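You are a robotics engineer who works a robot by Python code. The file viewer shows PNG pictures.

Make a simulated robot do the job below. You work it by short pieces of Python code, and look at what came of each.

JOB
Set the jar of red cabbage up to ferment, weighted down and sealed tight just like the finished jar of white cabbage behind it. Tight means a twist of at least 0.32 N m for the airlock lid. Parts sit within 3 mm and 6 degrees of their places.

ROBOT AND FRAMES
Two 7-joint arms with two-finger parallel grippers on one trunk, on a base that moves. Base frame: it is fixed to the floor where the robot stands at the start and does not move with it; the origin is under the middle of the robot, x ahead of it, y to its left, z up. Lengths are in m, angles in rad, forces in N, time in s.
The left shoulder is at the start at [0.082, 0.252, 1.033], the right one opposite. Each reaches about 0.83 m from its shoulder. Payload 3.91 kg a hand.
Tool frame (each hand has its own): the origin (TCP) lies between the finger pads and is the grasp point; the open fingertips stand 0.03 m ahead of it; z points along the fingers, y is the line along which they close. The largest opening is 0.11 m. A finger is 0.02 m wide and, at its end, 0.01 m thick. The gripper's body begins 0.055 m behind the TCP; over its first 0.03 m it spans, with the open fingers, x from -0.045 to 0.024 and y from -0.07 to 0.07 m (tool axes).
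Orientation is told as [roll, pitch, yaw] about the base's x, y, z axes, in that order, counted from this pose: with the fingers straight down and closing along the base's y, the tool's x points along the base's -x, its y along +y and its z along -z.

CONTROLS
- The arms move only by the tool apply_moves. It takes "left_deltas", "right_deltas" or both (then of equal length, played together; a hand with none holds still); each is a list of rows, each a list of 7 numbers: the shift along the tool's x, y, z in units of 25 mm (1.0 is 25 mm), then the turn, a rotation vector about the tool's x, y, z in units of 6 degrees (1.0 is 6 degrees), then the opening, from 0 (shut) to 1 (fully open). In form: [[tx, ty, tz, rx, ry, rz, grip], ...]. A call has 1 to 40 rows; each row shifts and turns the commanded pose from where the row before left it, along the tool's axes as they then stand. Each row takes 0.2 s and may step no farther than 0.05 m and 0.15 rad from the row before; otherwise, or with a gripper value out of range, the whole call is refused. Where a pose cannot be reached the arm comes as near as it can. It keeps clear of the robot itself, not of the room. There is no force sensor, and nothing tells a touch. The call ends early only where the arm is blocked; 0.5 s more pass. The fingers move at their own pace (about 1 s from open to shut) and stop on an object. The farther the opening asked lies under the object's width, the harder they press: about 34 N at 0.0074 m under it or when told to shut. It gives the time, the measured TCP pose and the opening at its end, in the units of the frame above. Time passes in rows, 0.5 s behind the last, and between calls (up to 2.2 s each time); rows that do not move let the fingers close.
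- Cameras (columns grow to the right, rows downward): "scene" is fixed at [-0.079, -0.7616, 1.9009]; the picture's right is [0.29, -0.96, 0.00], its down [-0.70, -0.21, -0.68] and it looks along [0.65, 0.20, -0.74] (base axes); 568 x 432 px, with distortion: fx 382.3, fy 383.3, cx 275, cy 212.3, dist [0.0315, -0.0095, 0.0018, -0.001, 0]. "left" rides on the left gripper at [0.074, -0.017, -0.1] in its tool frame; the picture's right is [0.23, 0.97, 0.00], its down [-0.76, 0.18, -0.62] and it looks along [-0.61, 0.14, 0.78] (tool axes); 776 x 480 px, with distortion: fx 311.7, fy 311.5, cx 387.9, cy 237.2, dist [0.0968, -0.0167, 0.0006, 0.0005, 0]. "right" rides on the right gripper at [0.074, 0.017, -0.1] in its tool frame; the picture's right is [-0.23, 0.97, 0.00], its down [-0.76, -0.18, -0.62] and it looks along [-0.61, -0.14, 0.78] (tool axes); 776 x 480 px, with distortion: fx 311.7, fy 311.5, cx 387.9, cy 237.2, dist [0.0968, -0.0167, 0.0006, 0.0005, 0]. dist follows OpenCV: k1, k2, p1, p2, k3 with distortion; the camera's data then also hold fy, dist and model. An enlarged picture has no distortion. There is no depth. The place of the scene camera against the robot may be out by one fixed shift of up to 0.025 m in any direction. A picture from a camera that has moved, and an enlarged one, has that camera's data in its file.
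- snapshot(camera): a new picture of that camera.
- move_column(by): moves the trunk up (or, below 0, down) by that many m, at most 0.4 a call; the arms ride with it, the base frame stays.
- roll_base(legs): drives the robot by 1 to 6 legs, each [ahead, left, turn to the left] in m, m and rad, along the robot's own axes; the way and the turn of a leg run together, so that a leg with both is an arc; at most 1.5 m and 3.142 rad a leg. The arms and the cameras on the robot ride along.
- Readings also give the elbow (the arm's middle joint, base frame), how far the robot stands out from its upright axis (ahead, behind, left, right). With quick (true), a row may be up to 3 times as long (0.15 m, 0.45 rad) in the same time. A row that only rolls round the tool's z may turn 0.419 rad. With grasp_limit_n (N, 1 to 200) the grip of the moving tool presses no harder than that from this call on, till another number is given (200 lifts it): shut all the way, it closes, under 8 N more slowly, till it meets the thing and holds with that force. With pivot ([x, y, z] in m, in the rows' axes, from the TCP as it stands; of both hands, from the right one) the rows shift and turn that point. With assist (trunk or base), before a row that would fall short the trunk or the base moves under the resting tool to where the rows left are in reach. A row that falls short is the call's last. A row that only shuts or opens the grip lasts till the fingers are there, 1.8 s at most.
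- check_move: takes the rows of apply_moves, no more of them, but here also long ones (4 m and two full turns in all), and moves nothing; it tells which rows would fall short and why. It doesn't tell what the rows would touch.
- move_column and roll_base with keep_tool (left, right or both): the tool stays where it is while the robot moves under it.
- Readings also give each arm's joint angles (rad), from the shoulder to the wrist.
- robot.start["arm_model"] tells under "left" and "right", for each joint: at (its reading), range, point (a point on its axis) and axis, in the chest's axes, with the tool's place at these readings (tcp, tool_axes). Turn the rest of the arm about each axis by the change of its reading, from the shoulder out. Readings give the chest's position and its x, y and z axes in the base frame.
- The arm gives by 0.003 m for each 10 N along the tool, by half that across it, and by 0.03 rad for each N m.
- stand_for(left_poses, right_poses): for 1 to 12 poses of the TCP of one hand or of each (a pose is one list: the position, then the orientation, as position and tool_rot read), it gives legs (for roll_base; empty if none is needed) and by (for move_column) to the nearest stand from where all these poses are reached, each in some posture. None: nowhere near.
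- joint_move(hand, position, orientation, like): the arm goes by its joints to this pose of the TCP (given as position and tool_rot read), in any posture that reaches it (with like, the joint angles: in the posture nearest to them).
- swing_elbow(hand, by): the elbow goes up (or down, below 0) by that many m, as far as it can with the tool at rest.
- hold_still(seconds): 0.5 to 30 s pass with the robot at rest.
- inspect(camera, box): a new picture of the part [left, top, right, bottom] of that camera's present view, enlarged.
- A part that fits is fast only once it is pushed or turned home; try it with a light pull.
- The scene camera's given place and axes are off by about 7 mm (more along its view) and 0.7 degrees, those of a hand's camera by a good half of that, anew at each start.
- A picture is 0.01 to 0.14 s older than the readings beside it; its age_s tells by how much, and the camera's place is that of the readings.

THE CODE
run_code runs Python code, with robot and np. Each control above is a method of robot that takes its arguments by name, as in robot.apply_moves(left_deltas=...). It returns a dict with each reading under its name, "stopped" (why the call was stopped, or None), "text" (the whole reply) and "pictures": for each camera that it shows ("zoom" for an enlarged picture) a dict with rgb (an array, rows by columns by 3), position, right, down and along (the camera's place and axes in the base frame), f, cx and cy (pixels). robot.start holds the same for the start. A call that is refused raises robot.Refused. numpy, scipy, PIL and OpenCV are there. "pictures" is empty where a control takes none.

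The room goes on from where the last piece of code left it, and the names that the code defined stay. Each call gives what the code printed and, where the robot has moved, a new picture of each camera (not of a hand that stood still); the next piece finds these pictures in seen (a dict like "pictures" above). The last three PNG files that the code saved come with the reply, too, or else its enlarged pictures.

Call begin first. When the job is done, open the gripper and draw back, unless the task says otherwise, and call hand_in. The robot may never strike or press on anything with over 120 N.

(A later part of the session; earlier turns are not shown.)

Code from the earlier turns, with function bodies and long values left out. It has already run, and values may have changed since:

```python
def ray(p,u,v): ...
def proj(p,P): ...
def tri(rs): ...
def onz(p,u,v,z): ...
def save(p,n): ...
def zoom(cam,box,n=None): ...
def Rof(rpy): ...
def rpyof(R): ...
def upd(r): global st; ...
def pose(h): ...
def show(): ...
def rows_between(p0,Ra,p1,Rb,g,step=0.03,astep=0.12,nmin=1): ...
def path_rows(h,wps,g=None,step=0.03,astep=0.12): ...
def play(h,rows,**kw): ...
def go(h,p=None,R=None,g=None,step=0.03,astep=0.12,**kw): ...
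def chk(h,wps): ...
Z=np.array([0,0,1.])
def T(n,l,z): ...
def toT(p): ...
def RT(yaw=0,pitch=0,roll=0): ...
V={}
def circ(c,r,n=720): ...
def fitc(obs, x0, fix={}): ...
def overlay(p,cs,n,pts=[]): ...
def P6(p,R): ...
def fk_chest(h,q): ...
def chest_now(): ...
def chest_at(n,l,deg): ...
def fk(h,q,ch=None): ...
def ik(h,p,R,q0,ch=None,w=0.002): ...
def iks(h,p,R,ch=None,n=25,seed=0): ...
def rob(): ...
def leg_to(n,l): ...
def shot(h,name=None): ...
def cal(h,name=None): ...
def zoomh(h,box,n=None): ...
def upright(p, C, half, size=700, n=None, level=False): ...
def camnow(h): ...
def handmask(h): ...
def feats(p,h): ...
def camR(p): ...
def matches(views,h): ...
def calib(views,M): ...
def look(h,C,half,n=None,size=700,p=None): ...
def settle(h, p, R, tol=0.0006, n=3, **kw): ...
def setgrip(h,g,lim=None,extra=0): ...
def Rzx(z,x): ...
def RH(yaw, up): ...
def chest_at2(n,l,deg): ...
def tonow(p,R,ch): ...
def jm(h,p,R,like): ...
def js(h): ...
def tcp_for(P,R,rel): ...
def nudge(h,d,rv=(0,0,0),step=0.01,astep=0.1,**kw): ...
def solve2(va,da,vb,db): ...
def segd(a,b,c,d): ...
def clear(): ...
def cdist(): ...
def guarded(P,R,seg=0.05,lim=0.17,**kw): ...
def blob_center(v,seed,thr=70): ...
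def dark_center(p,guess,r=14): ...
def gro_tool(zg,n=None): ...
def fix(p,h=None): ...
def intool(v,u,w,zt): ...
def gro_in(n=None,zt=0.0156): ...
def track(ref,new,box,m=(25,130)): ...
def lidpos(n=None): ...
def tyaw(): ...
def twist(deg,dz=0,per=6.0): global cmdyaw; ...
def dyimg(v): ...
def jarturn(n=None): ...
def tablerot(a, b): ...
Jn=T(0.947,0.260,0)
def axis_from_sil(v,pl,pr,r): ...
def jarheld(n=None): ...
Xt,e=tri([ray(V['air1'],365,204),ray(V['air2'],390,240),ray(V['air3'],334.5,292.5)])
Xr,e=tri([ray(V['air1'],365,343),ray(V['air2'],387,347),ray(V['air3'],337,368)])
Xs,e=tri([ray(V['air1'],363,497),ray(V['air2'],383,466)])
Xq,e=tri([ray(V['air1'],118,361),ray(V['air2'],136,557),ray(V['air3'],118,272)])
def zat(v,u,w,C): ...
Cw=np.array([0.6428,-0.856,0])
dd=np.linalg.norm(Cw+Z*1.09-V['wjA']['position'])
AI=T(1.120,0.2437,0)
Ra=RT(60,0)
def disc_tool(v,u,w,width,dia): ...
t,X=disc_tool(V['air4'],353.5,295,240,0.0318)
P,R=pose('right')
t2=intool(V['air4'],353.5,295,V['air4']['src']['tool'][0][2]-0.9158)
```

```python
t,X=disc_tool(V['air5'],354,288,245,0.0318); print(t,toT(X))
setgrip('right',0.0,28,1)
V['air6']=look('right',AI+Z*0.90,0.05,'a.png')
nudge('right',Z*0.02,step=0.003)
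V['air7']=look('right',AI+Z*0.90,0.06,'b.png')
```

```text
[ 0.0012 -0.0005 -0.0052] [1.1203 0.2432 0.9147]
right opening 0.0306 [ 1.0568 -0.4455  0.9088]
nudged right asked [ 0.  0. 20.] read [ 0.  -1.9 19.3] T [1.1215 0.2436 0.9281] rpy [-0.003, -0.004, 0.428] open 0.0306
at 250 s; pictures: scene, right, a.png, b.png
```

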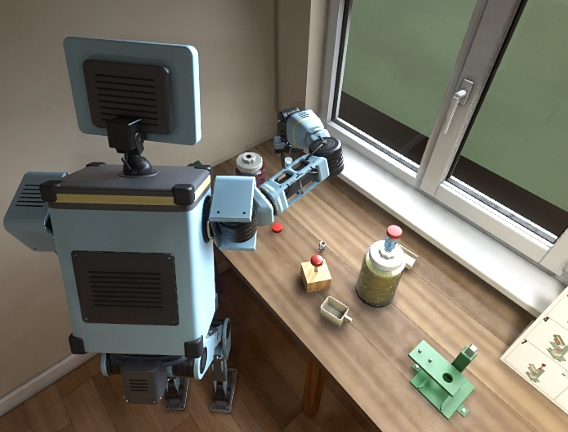

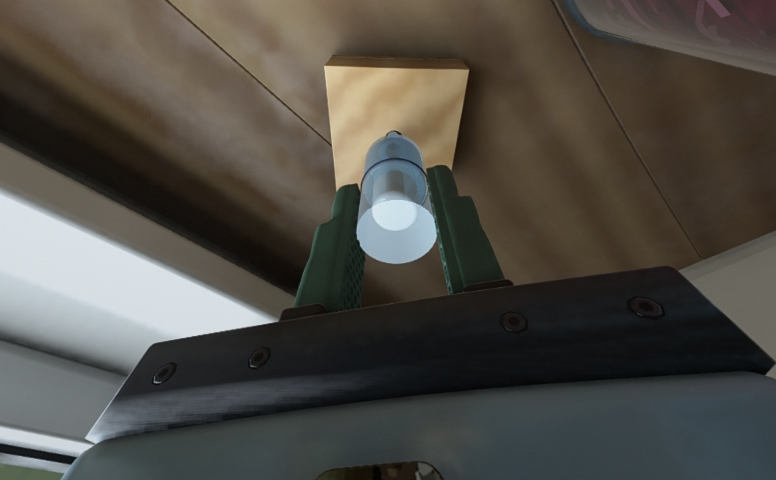

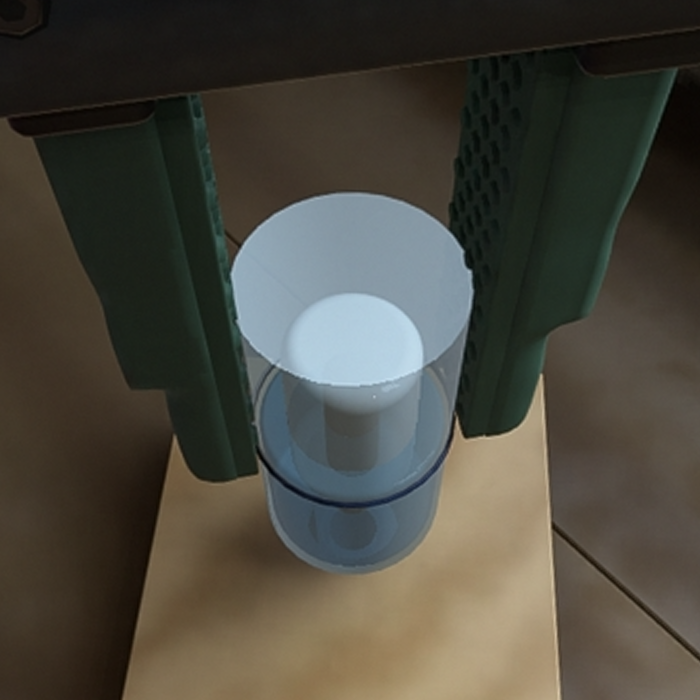

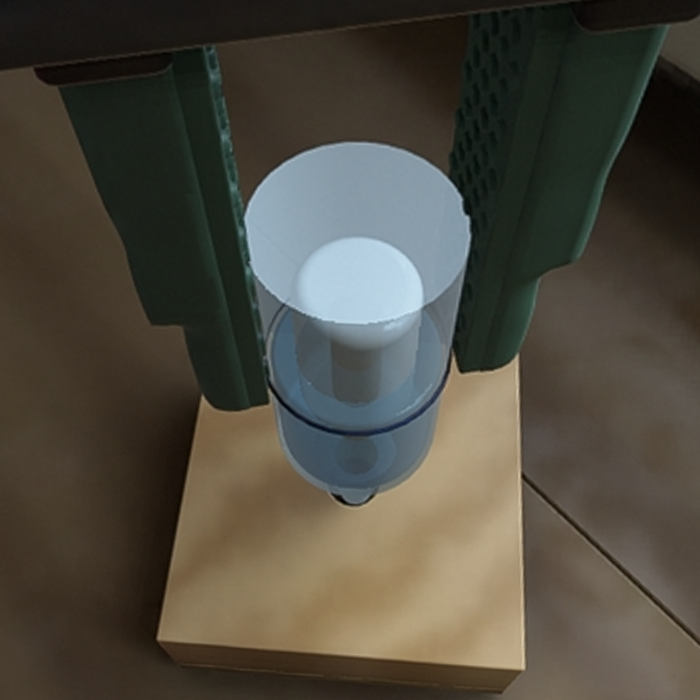

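```python
nudge('right',Z*0.025,step=0.005)
V['air8']=look('right',AI+Z*0.90,0.06,'c.png')
chk('right',[(AI+Z*1.10,Ra),(T(1.08,0.245,1.16),Ra),(Jn+Z*1.16,RT(78,0)),(Jn+Z*1.09,RT(78,0))])
go('right',T(1.11,0.243,1.10),Ra,step=0.02); js('right')
go('right',T(1.08,0.245,1.165),Ra,step=0.02); js('right')
V['air9']=look('left',T(1.08,0.245,1.10),0.08,'a.png')
```

```text
nudged right asked [ 0.  0. 25.] read [ 0.1 -0.9 25.1] T [1.1221 0.2429 0.9532] rpy [-0.003, -0.004, 0.428] open 0.0306
every row is in reach
right at [ 1.0481 -0.4419  1.1017] rpy [ 0.006 -0.004  0.436] open 0.0306 err [ 0.9961 -0.6263  1.7   ] [ 0.4083 -0.0632  0.1816]
right TCP [1.1112 0.2431 1.1017] q [-0.595, 2.293, 1.267, 1.347, -1.269, 1.714, -2.854] elbow [ 1.0144 -0.0445  1.2361]
right at [ 1.0228 -0.421   1.1643] rpy [-0.004  0.003  0.428] open 0.0306 err [-0.9424  1.3464 -0.7   ] [-0.28    0.0606 -0.2771]
right TCP [1.0785 0.2456 1.1643] q [-0.499, 2.344, 1.311, 1.339, -1.211, 1.838, -2.782] elbow [ 1.0019 -0.0383  1.2654]
at 255 s; pictures: scene, right, c.png, a.png
```

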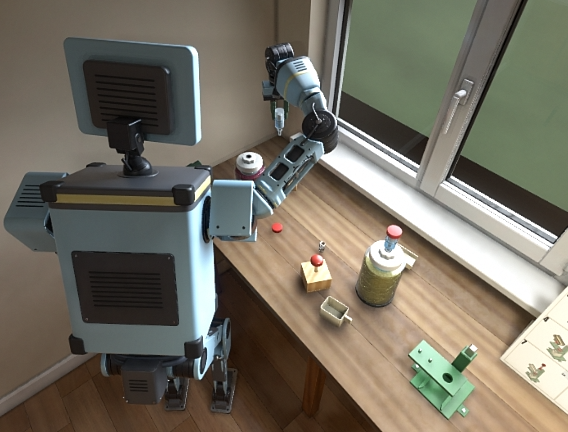

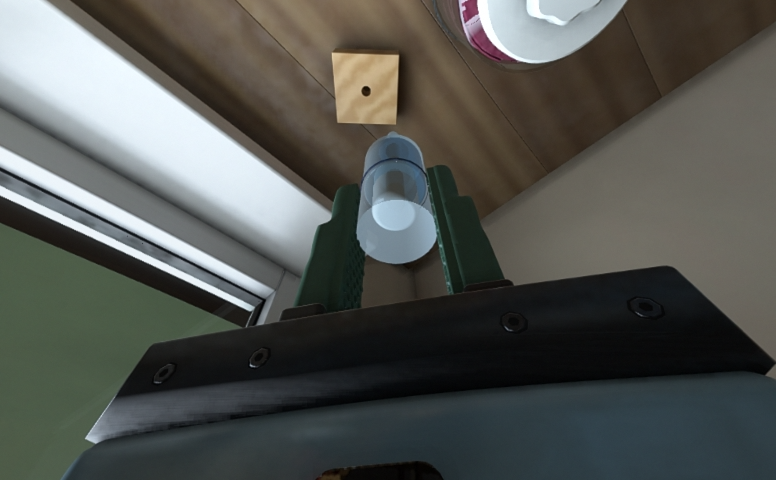

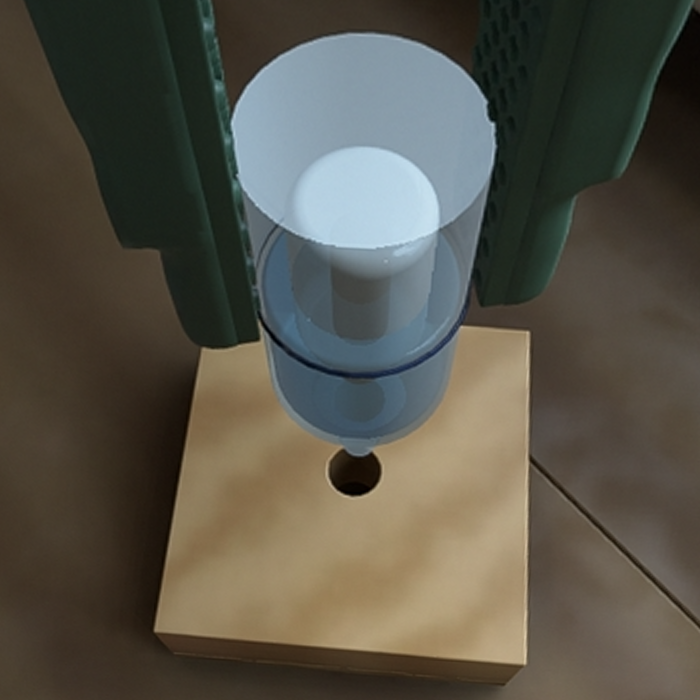

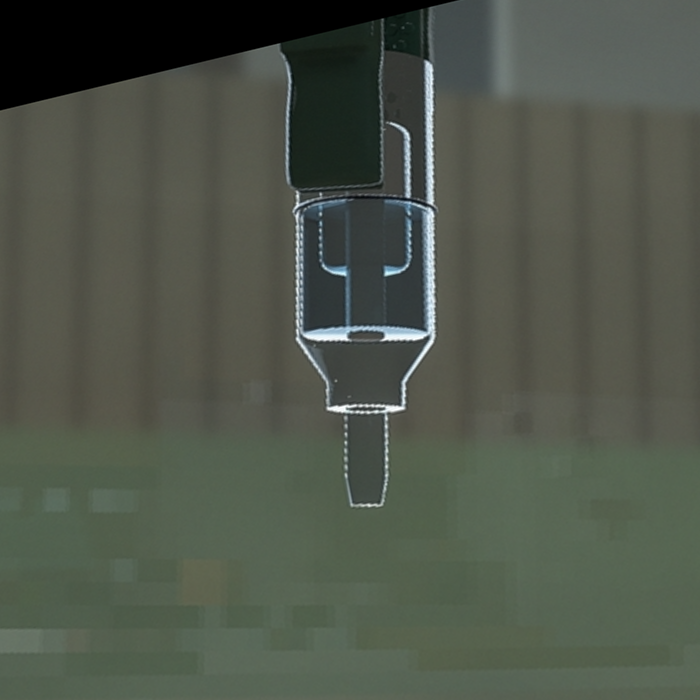

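```python
Ri=RT(80,0); arel=np.array([0.001,-0.0003,0.0935])
go('right',tcp_for(Jn+Z*1.065,Ri,arel),Ri,step=0.02); js('right')
upd(robot.hold_still(seconds=0.5))
nudge('right',tcp_for(Jn+Z*1.030,Ri,arel)-pose('right')[0],step=0.008); js('right')
upd(robot.hold_still(seconds=0.5))
V['i1L']=look('left',Jn+Z*1.04,0.05,'a.png')
V['i1R']=look('right',Jn+Z*1.03,0.045,'b.png')
```

```text
right at [ 0.9228 -0.3315  1.1571] rpy [0.003 0.003 0.786] open 0.0306 err [-1.4068  1.0062 -1.4   ] [0.0004 0.2431 0.2342]
right TCP [0.9451 0.261  1.1571] q [-0.497, 2.367, 1.426, 1.726, -1.105, 1.777, -2.705] elbow [ 0.9978 -0.0321  1.2737]
nudged right asked [  1.1068  -0.9062 -33.4   ] read [  1.5  -1.2 -32.2] T [0.9474 0.261  1.1247] rpy [0.003, 0.005, 0.786] open 0.0306
right TCP [0.9474 0.261  1.1247] q [-0.532, 2.339, 1.388, 1.785, -1.143, 1.712, -2.697] elbow [ 1.0056 -0.0364  1.2557]
at 259 s; pictures: scene, right, a.png, b.png
```

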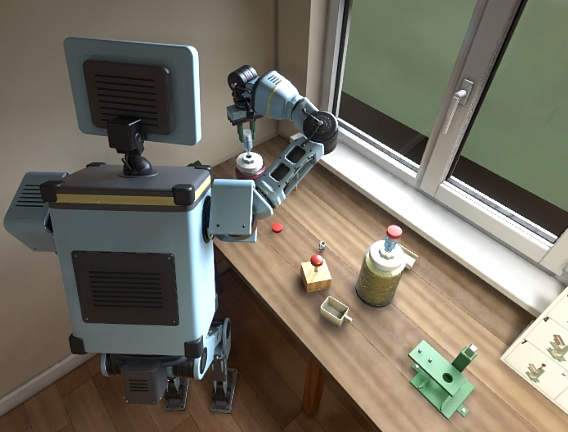

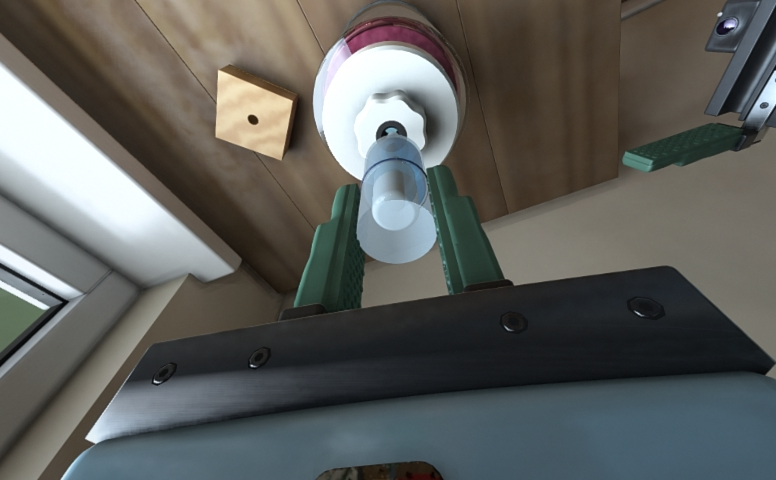

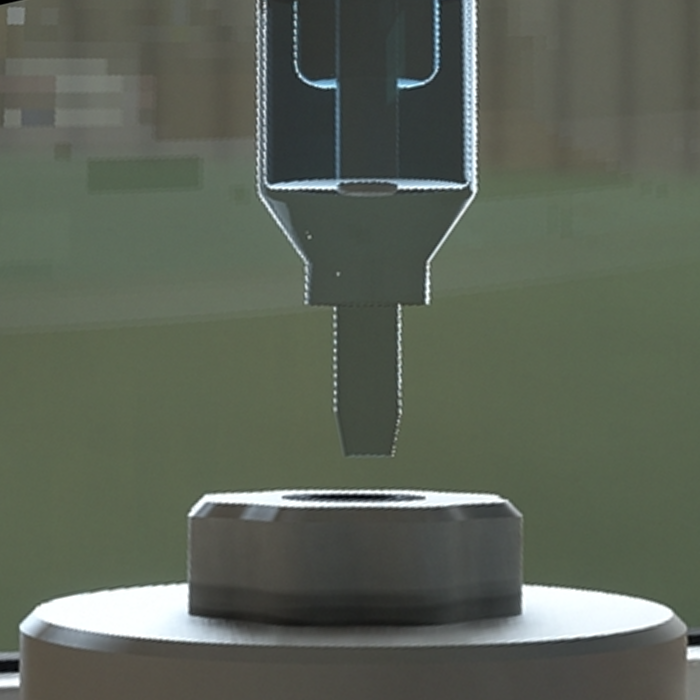

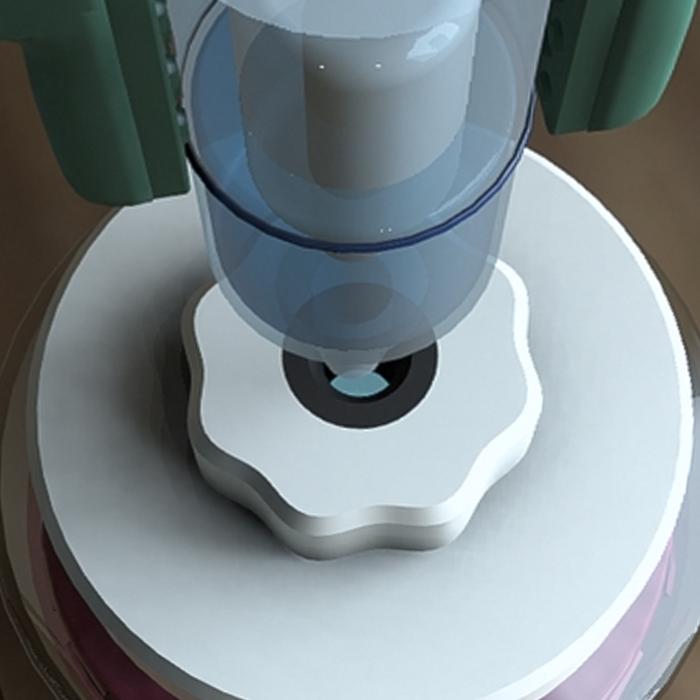

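```python
d=solve2(V['i1L'],-0.0022,V['i1R'],0.0009);print(toT(d))
nudge('right',d-Z*0.004,step=0.002)
upd(robot.hold_still(seconds=0.5))
V['i2L']=look('left',Jn+Z*1.04,0.05,'a.png')
V['i2R']=look('right',Jn+Z*1.03,0.035,'b.png')
```

```text
[0.0016 0.0018 0.    ]
nudged right asked [ 2.365   0.5533 -4.    ] read [ 2.6  0.1 -3.6] T [0.9494 0.2626 1.1212] rpy [0.003, 0.003, 0.786] open 0.0306
at 261 s; pictures: scene, right, a.png, b.png
```

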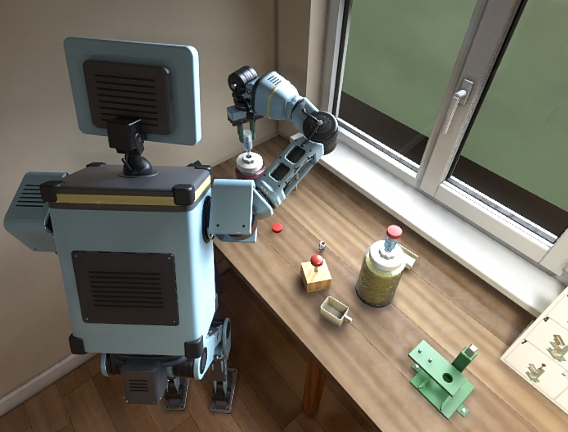

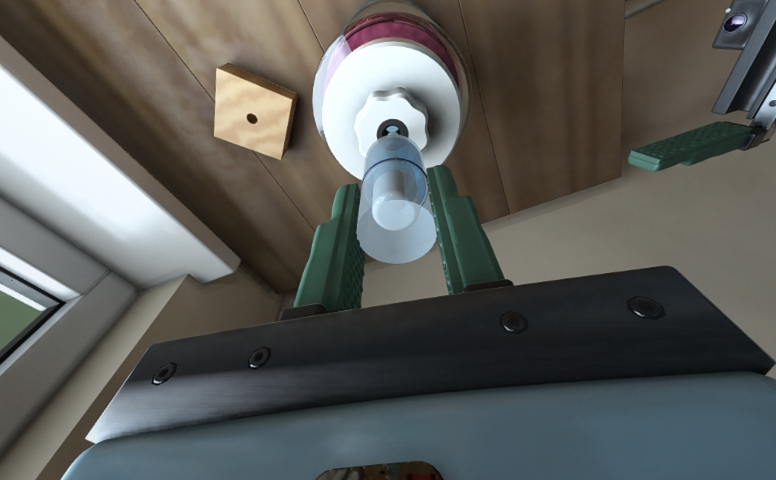

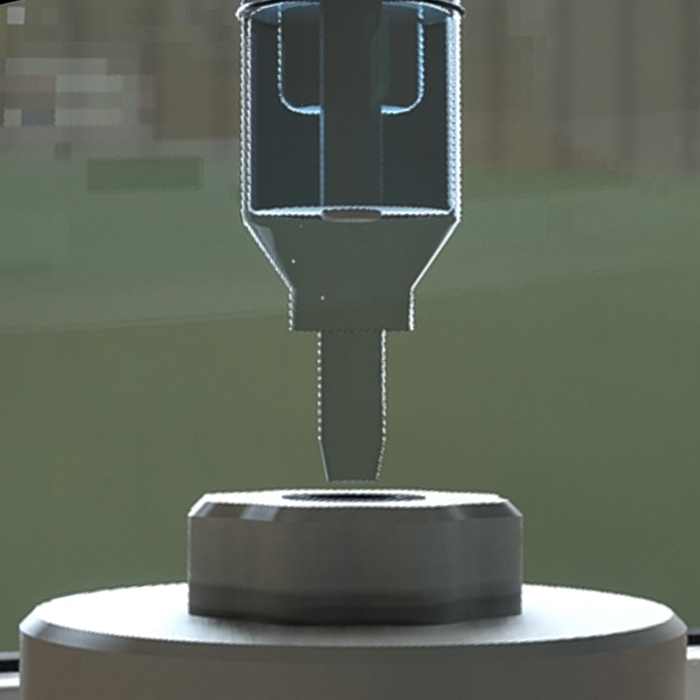

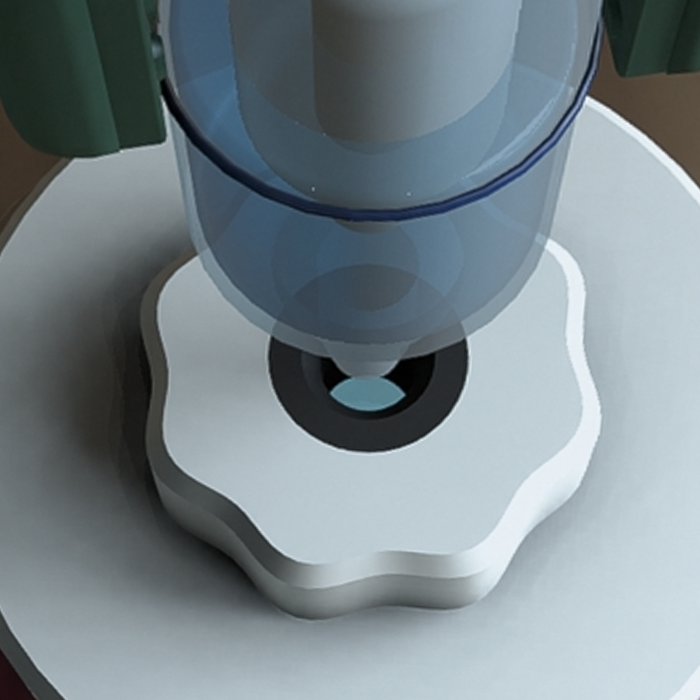

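```python
refA=V['i2L']
def airpos(n=None):
    v=look('left',Jn+Z*1.04,0.05,n)
    a,m1=track(refA,v,(230,170,475,300),(25,200)); b,m2=track(refA,v,(10,520,280,680),(25,25))
    k=0.1/700
    print('  airlock moved mm',((a-b)*k*1000).round(2),'jar px',b.round(1),round(m1,2),round(m2,2)); return (a-b)*k*1000,v
cum=0
for dz in [0.006,0.005,0.005,0.004,0.003]:
    nudge('right',-Z*dz,step=0.0015); cum+=dz*1000
    m,v=airpos('a.png'); print('cmd',cum)
    if cum-m[1]>3: break
V['i3R']=look('right',Jn+Z*1.06,0.06,'b.png')
```

```text
nudged right asked [-0. -0. -6.] read [-0.5 -0.9 -6.2] T [0.9495 0.2616 1.1148] rpy [0.003, 0.003, 0.786] open 0.0306
  airlock moved mm [-0.42  5.38] jar px [-0.7  1.2] 0.96 1.0
cmd 6.0
nudged right asked [-0. -0. -5.] read [ 0.9  1.4 -4.2] T [0.9495 0.2632 1.1106] rpy [0.003, 0.005, 0.786] open 0.0306
  airlock moved mm [-0.56 10.95] jar px [0. 0.] 0.92 1.0
cmd 11.0
nudged right asked [-0. -0. -5.] read [-0.2 -0.8 -4.9] T [0.9498 0.2625 1.1057] rpy [0.003, 0.005, 0.786] open 0.0306
  airlock moved mm [-0.41 15.15] jar px [-0.   0.8] 0.88 1.0
cmd 16.0
nudged right asked [-0. -0. -4.] read [ 0.4  0.1 -3.6] T [0.95   0.2628 1.1021] rpy [0.005, 0.003, 0.786] open 0.0306
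  airlock moved mm [-0.06 19.37] jar px [0.1 0. ] 0.82 1.0
cmd 20.0
nudged right asked [-0. -0. -3.] read [-0.4 -1.9 -3.6] T [0.9508 0.261  1.0985] rpy [0.003, 0.003, 0.786] open 0.0306
  airlock moved mm [-0.14 22.26] jar px [ 0.  -0.2] 0.81 1.0
cmd 23.0
at 266 s; pictures: scene, right, a.png, b.png
```

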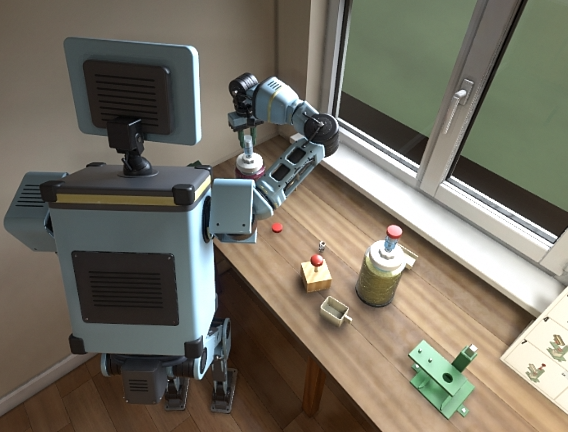

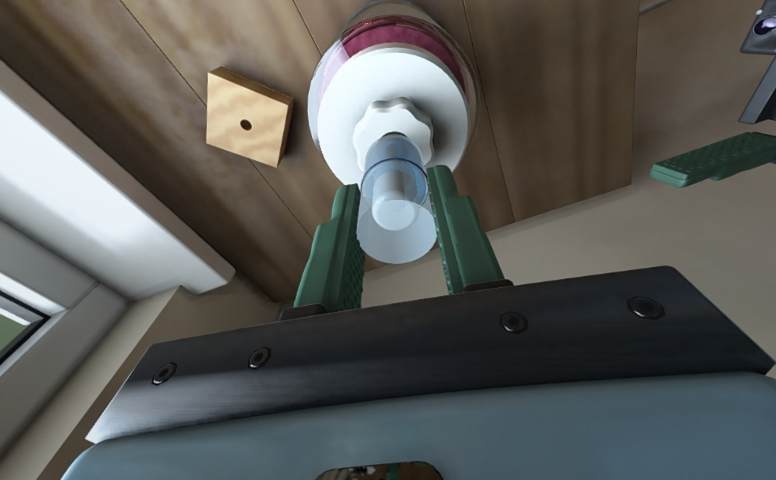

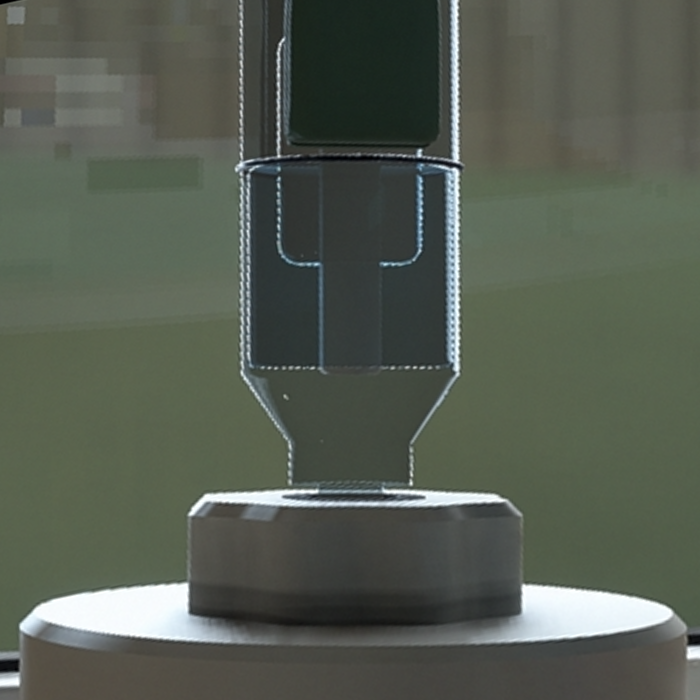

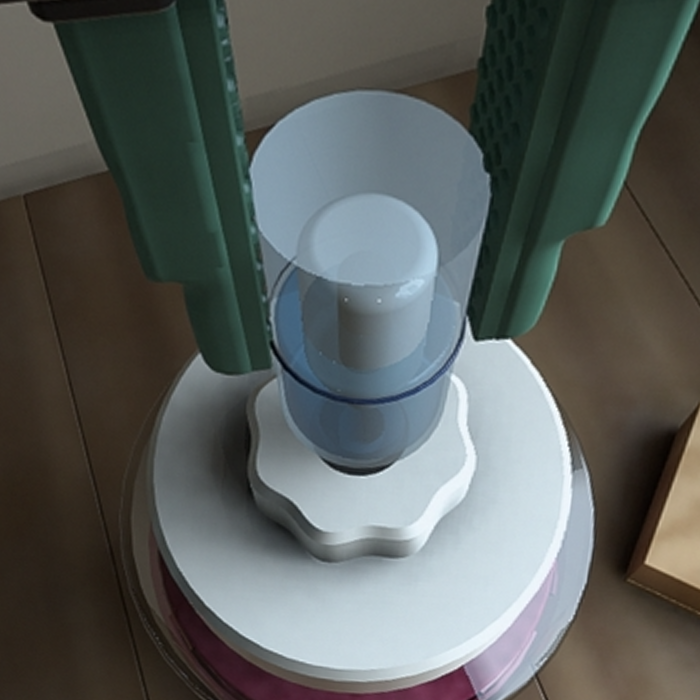

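```python
for dz in [0.0025,0.0025,0.002]:
    nudge('right',-Z*dz,step=0.001); cum+=dz*1000
    m,v=airpos('a.png'); print('cmd',cum)
V['i4L']=look('left',Jn+Z*1.025,0.025,'b.png')
```

```text
nudged right asked [-0.  -0.  -2.5] read [-0.4  1.9 -2.6] T [0.9494 0.2623 1.0959] rpy [0.002, -0.001, 0.786] open 0.0306
  airlock moved mm [ 0.14 23.93] jar px [ 1.1 -1.8] 0.76 1.0
cmd 25.5
nudged right asked [-0.  -0.  -2.5] read [0.1 0.1 0. ] T [0.9494 0.2625 1.0959] rpy [0.002, 0.001, 0.786] open 0.0306
  airlock moved mm [ 0.41 23.91] jar px [ 0.3 -1.1] 0.77 1.0
cmd 28.0
nudged right asked [-0. -0. -2.] read [0. 0. 0.] T [0.9494 0.2625 1.0959] rpy [0.0, 0.001, 0.786] open 0.0306
  airlock moved mm [ 0.42 23.89] jar px [ 1.2 -1.2] 0.76 1.0
cmd 30.0
at 268 s; pictures: scene, a.png, b.png
```

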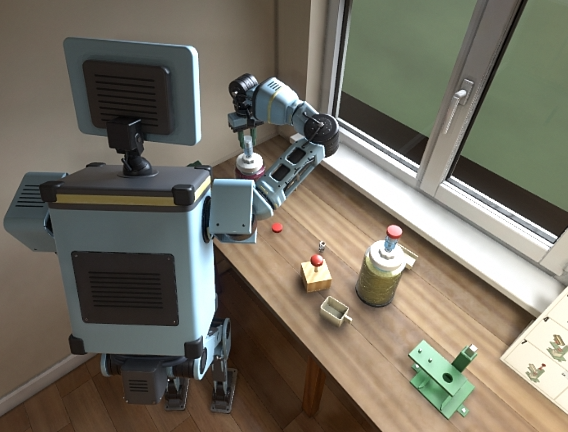

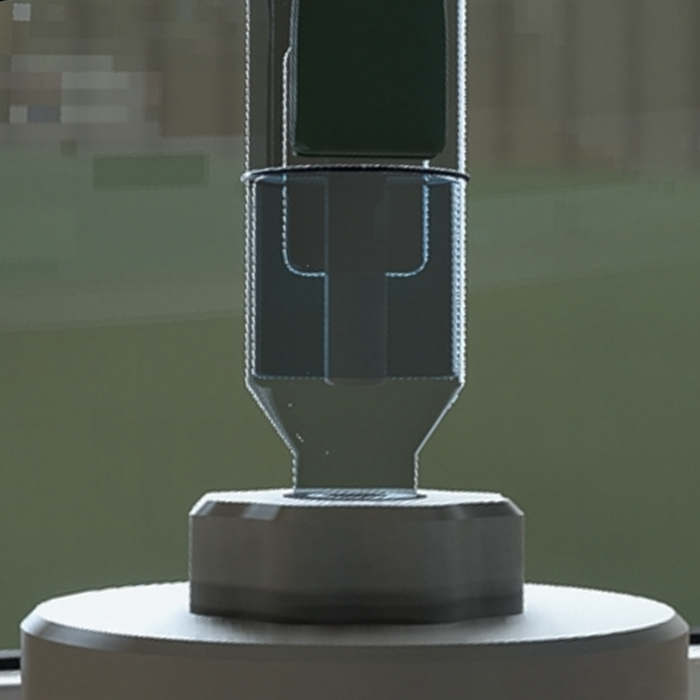

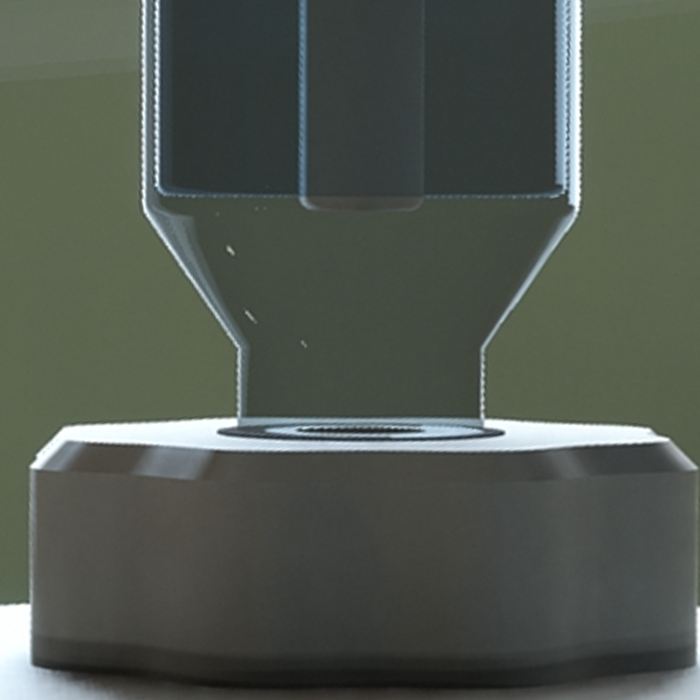

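```python
for dz in [0.005,0.0015,0.0012]:
    nudge('right',Z*dz,step=0.001); cum-=dz*1000
    m,v=airpos('a.png'); print('cmd',cum)
```

```text
nudged right asked [0. 0. 5.] read [ 0.1 -0.1  0. ] T [0.9496 0.2624 1.0959] rpy [0.002, 0.001, 0.786] open 0.0306
  airlock moved mm [ 0.37 23.91] jar px [ 0.8 -2.5] 0.76 1.0
cmd 25.0
nudged right asked [0.  0.  1.5] read [0. 0. 0.] T [0.9496 0.2624 1.0959] rpy [0.002, 0.0, 0.784] open 0.0306
  airlock moved mm [ 0.37 23.89] jar px [-0.8 -2.2] 0.76 1.0
cmd 23.5
nudged right asked [0.  0.  1.2] read [0. 0. 0.] T [0.9496 0.2624 1.0959] rpy [0.002, 0.0, 0.784] open 0.0306
  airlock moved mm [ 0.38 23.88] jar px [-0.7 -2.1] 0.76 1.0
cmd 22.3
at 271 s; pictures: scene, a.png
```

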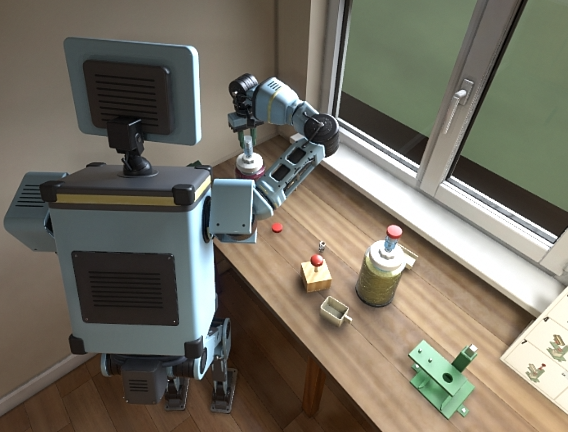

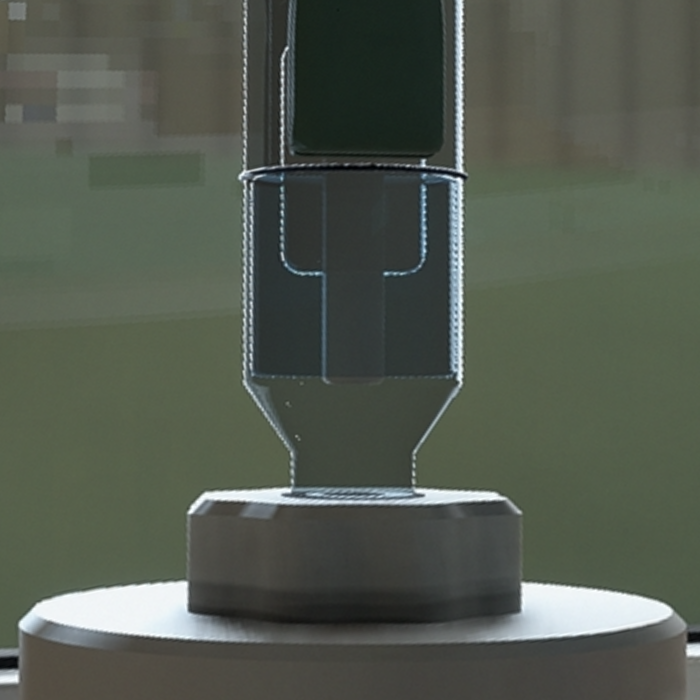

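```python
nudge('right',Z*0.001,step=0.001); cum-=1; m,v=airpos(); print('cmd',cum)
nudge('right',-Z*0.007,step=0.001); cum+=7; m,v=airpos(); print('cmd',cum)
nudge('right',Z*0.0035,step=0.001); cum-=3.5
setgrip('right',0.55,None,1)
nudge('right',Z*0.07,step=0.01); js('right')
upd(robot.hold_still(seconds=0.5))
m,v=airpos()
V['i5L']=look('left',Jn+Z*1.06,0.06,'a.png')
V['i5R']=look('right',Jn+Z*1.07,0.06,'b.png')
```

```text
nudged right asked [0. 0. 1.] read [-0.1  0.   0. ] T [0.9495 0.2624 1.0959] rpy [0.002, 0.0, 0.784] open 0.0306
  airlock moved mm [ 0.19 23.89] jar px [ 4.  -1.6] 0.75 1.0
cmd 21.3
nudged right asked [-0. -0. -7.] read [ 0.   0.1 -0.1] T [0.9494 0.2625 1.0958] rpy [0.0, 0.0, 0.784] open 0.0306
  airlock moved mm [ 0.38 23.89] jar px [-1.8  5.7] 0.76 1.0
cmd 28.3
nudged right asked [0.  0.  3.5] read [0.1 0.  0.1] T [0.9495 0.2625 1.0959] rpy [0.0, 0.002, 0.784] open 0.0306
right opening 0.0609 [ 0.9269 -0.3315  1.096 ]
nudged right asked [ 0.  0. 70.] read [ 1.  -1.3 69.7] T [0.9501 0.2629 1.1657] rpy [0.0, 0.001, 0.787] open 0.0609
right TCP [0.9501 0.2629 1.1657] q [-0.463, 2.379, 1.395, 1.689, -1.087, 1.78, -2.735] elbow [ 0.9923 -0.0317  1.2771]
  airlock moved mm [ 0.38 23.89] jar px [2.6 5.1] 0.76 1.0
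at 277 s; pictures: scene, right, a.png, b.png
```

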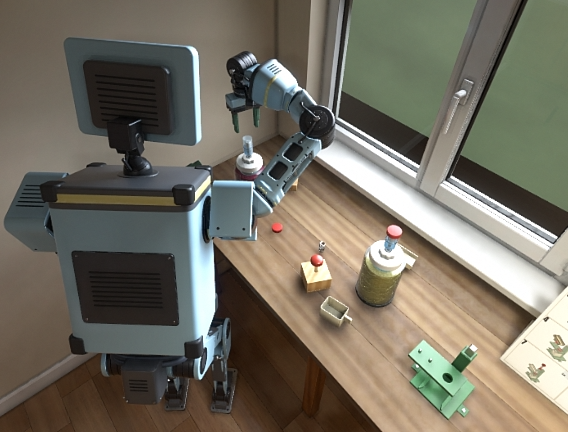

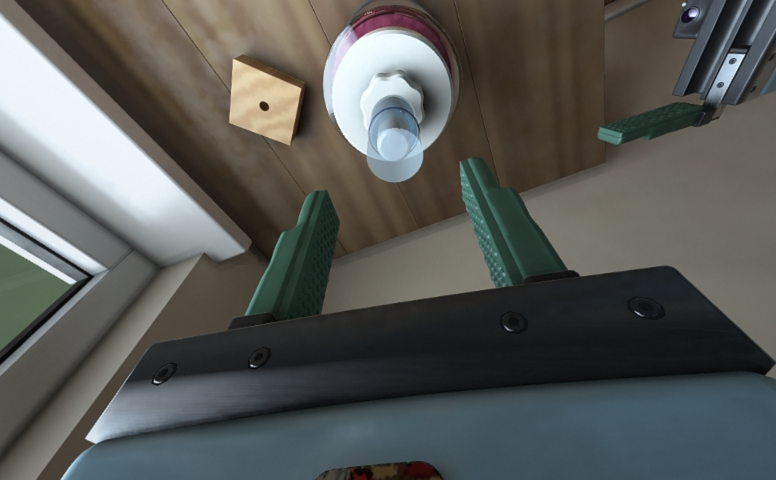

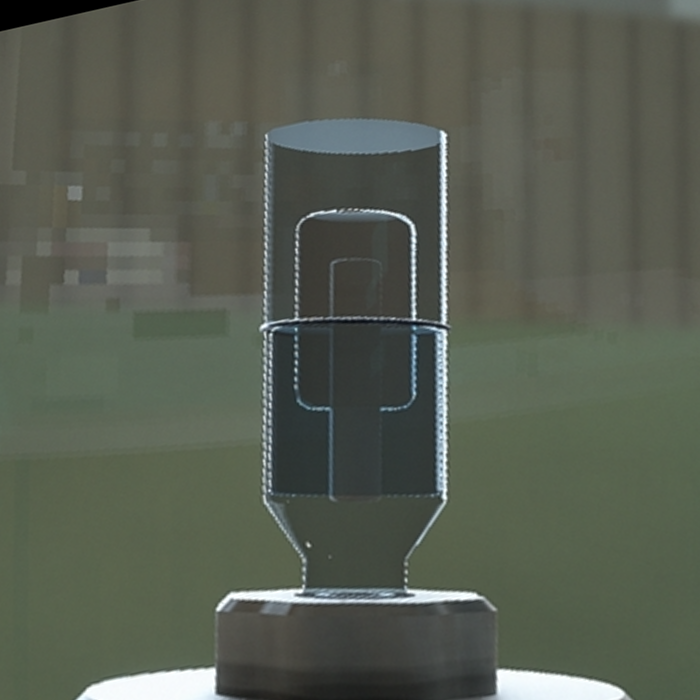

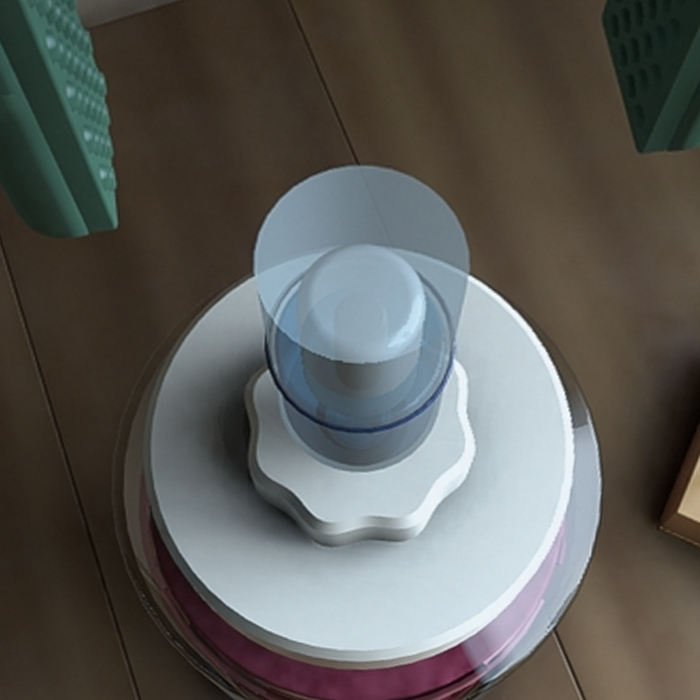

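```python
CP=T(0.943,0.072,0)
go('right',T(0.94,0.20,1.166),RT(55,0),g=0.6); js('right')
upd(robot.swing_elbow(hand='right',by=0.10)); js('right')
guarded(T(0.935,0.075,1.10),RT(45,0),lim=0.19)
guarded(T(0.925,0.06,0.96),RT(45,0),lim=0.19)
cal('right')
V['c1']=look('right',CP+Z*0.81,0.04,'a.png')
```

```text
right at [ 0.8825 -0.3789  1.1665] rpy [0.    0.001 0.346] open 0.0656 err [-0.9027 -0.4826  0.5   ] [-0.0194  0.0539  0.0243]
right TCP [0.9395 0.1991 1.1665] q [-0.356, 2.213, 1.353, 1.897, -1.035, 1.791, -2.253] elbow [ 0.9957 -0.0967  1.2765]
right TCP [0.9405 0.1987 1.1668] q [0.14, 2.429, 0.66, 1.899, -0.768, 1.45, -2.52] elbow [ 0.922  -0.1083  1.3746]
right TCP [0.9356 0.0759 1.0984] q [0.464, 1.979, 0.412, 2.3, -1.011, 1.567, -2.241] elbow [ 0.9446 -0.2323  1.2726]
  axis distance to white airlock: upper 0.207 fore 0.207 elbow [ 0.9451 -0.2324  1.2746]
swing 0.18242849546139028 0.23509479908934056
right TCP [0.9235 0.0612 0.9597] q [0.38, 2.012, -0.005, 2.508, -1.384, 1.155, -2.142] elbow [ 0.9527 -0.2229  1.2677]
  axis distance to white airlock: upper 0.206 fore 0.206 elbow [ 0.9548 -0.2218  1.2698]
at 287 s; pictures: scene, right, a.png
```

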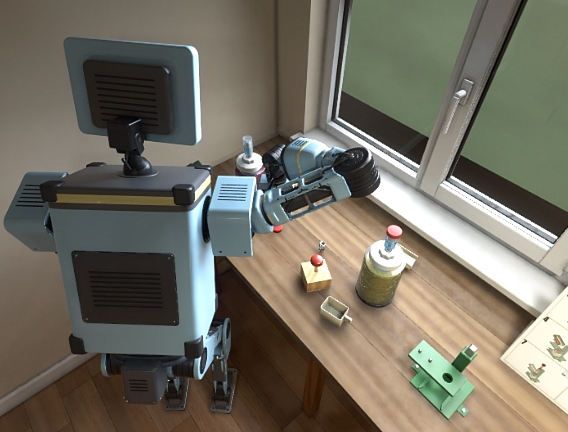

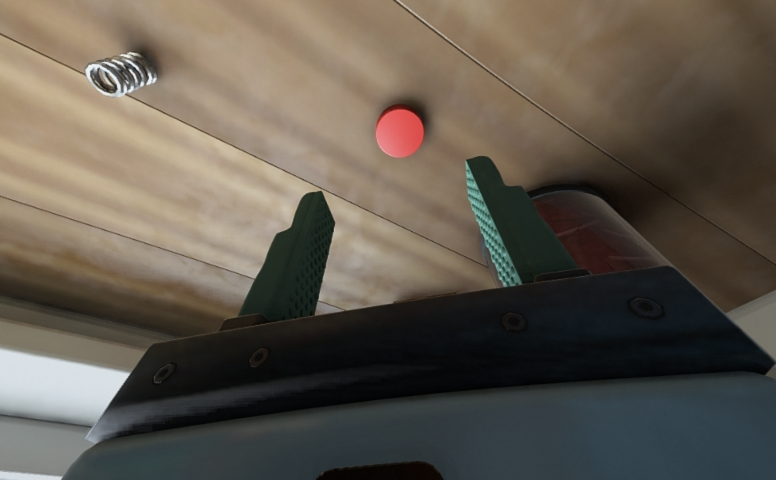

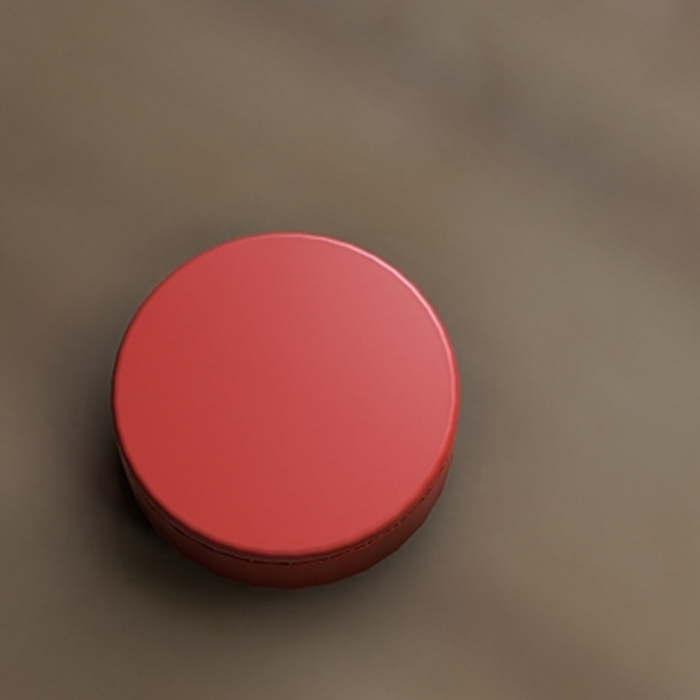

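```python
t,X=disc_tool(V['c1'],286,396,348,0.0399); print(toT(X),toT(onz(V['c1'],286,396,0.811)))
CP=onz(V['c1'],286,396,0.811)*[1,1,0]
Rc=RT(45,0)
guarded(CP+Z*0.875,Rc,lim=0.18,seg=0.03)
upd(robot.hold_still(seconds=0.5))
V['c2']=look('right',CP+Z*0.81,0.04,'a.png')
V['c2L']=look('left',CP+Z*0.825,0.05,'b.png')
```

```text
[0.9351 0.0756 0.8073] [0.934  0.0747 0.811 ]
right TCP [0.934  0.0712 0.8768] q [-0.082, 2.025, 0.126, 2.426, -1.662, 0.977, -2.019] elbow [ 0.9917 -0.173   1.242 ]
  axis distance to white airlock: upper 0.211 fore 0.211 elbow [ 0.9914 -0.173   1.2422]
at 290 s; pictures: scene, right, a.png, b.png
```

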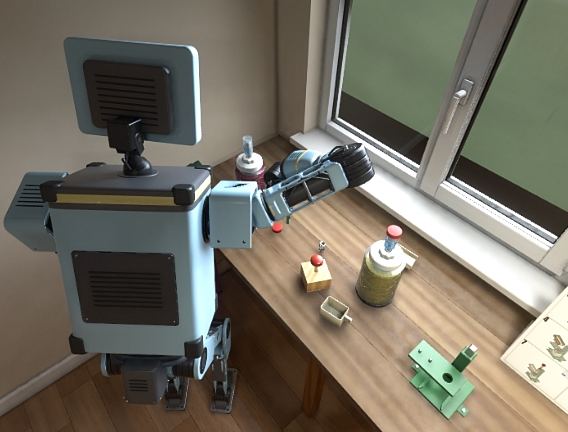

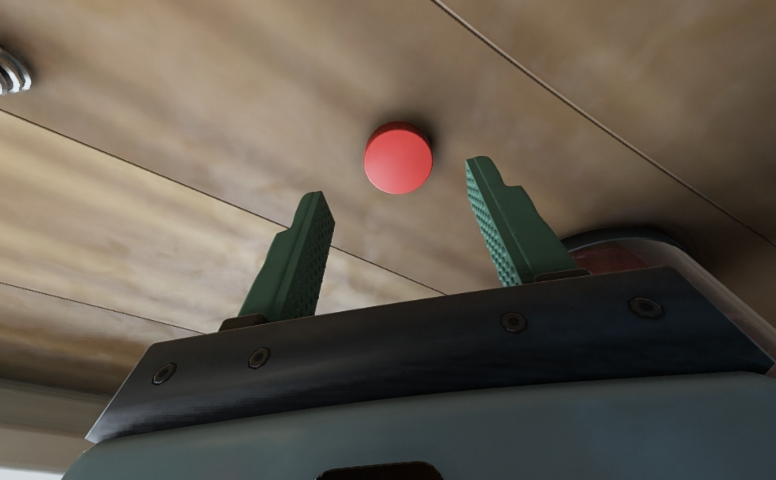

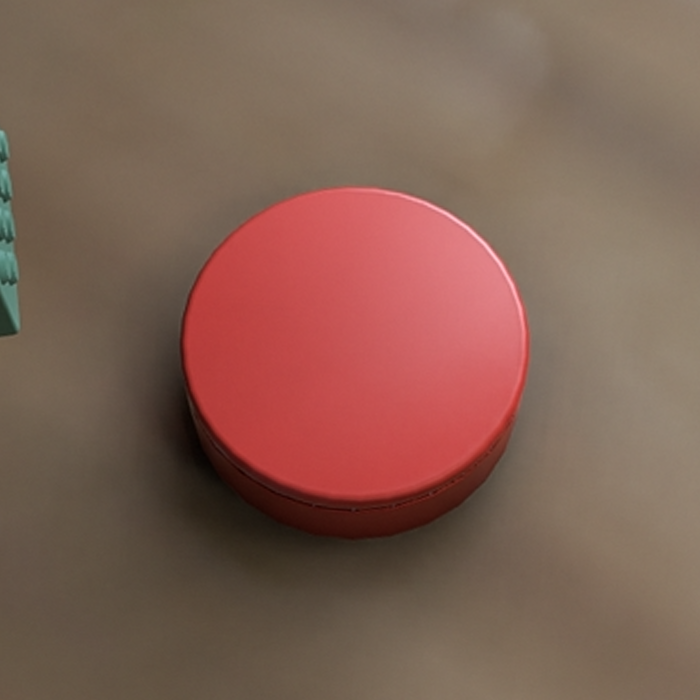

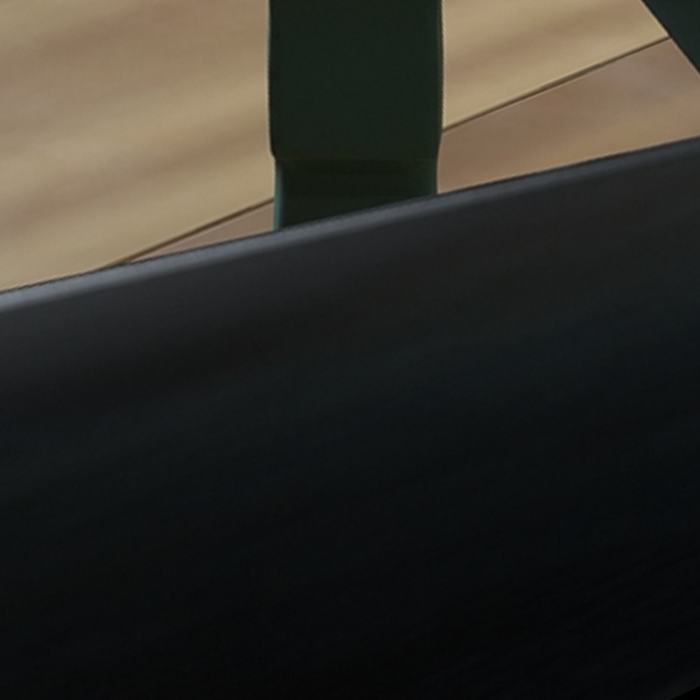

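```python
t,X=disc_tool(V['c2'],356,345,351,0.0399); print(t,toT(X))
Xc,e=tri([ray(V['c1'],286,396),ray(V['c2'],356,345)]);print(toT(Xc),e)
t2=intool(V['c2'],356,345,V['c2']['src']['tool'][0][2]-0.8105);print(t2)
go('left',T(0.755,0.29,0.97),RH(-22,5),step=0.015); js('left')
P,R=pose('right')
nudge('right',R@np.array([t2[0]+0.0003,t2[1]+0.0004,0])*[1,1,0]-Z*0.032,step=0.006); clear()
upd(robot.hold_still(seconds=0.5))
V['c3']=look('right',CP+Z*0.81,0.045,'a.png')
V['c3L']=look('left',CP+Z*0.815,0.05,'b.png')
```

```text
[-0.0031  0.0013  0.0657] [0.9345 0.0742 0.8111]
[0.9332 0.0737 0.8145] [0.0003, 0.0003]
[-0.0034  0.0012  0.0663]
left at [ 0.7867 -0.1987  0.9701] rpy [ 3.136  1.483 -1.003] open 0.11 err [ 2.5902 -0.4656  0.1   ] [-0.0407  0.0072  0.0515]
left TCP [0.7574 0.2911 0.9701] q [0.684, 0.312, -0.778, 2.227, 0.979, -0.518, 2.679] elbow [0.3078 0.3856 0.8183]
nudged right asked [  2.745    2.1213 -32.    ] read [  2.5   4.4 -33. ] T [0.9333 0.0761 0.8443] rpy [-0.002, 0.006, 0.172] open 0.0656
  axis distance to white airlock: upper 0.222 fore 0.222 elbow [ 1.003  -0.1499  1.2309]
at 293 s; pictures: scene, right, left, a.png, b.png
```

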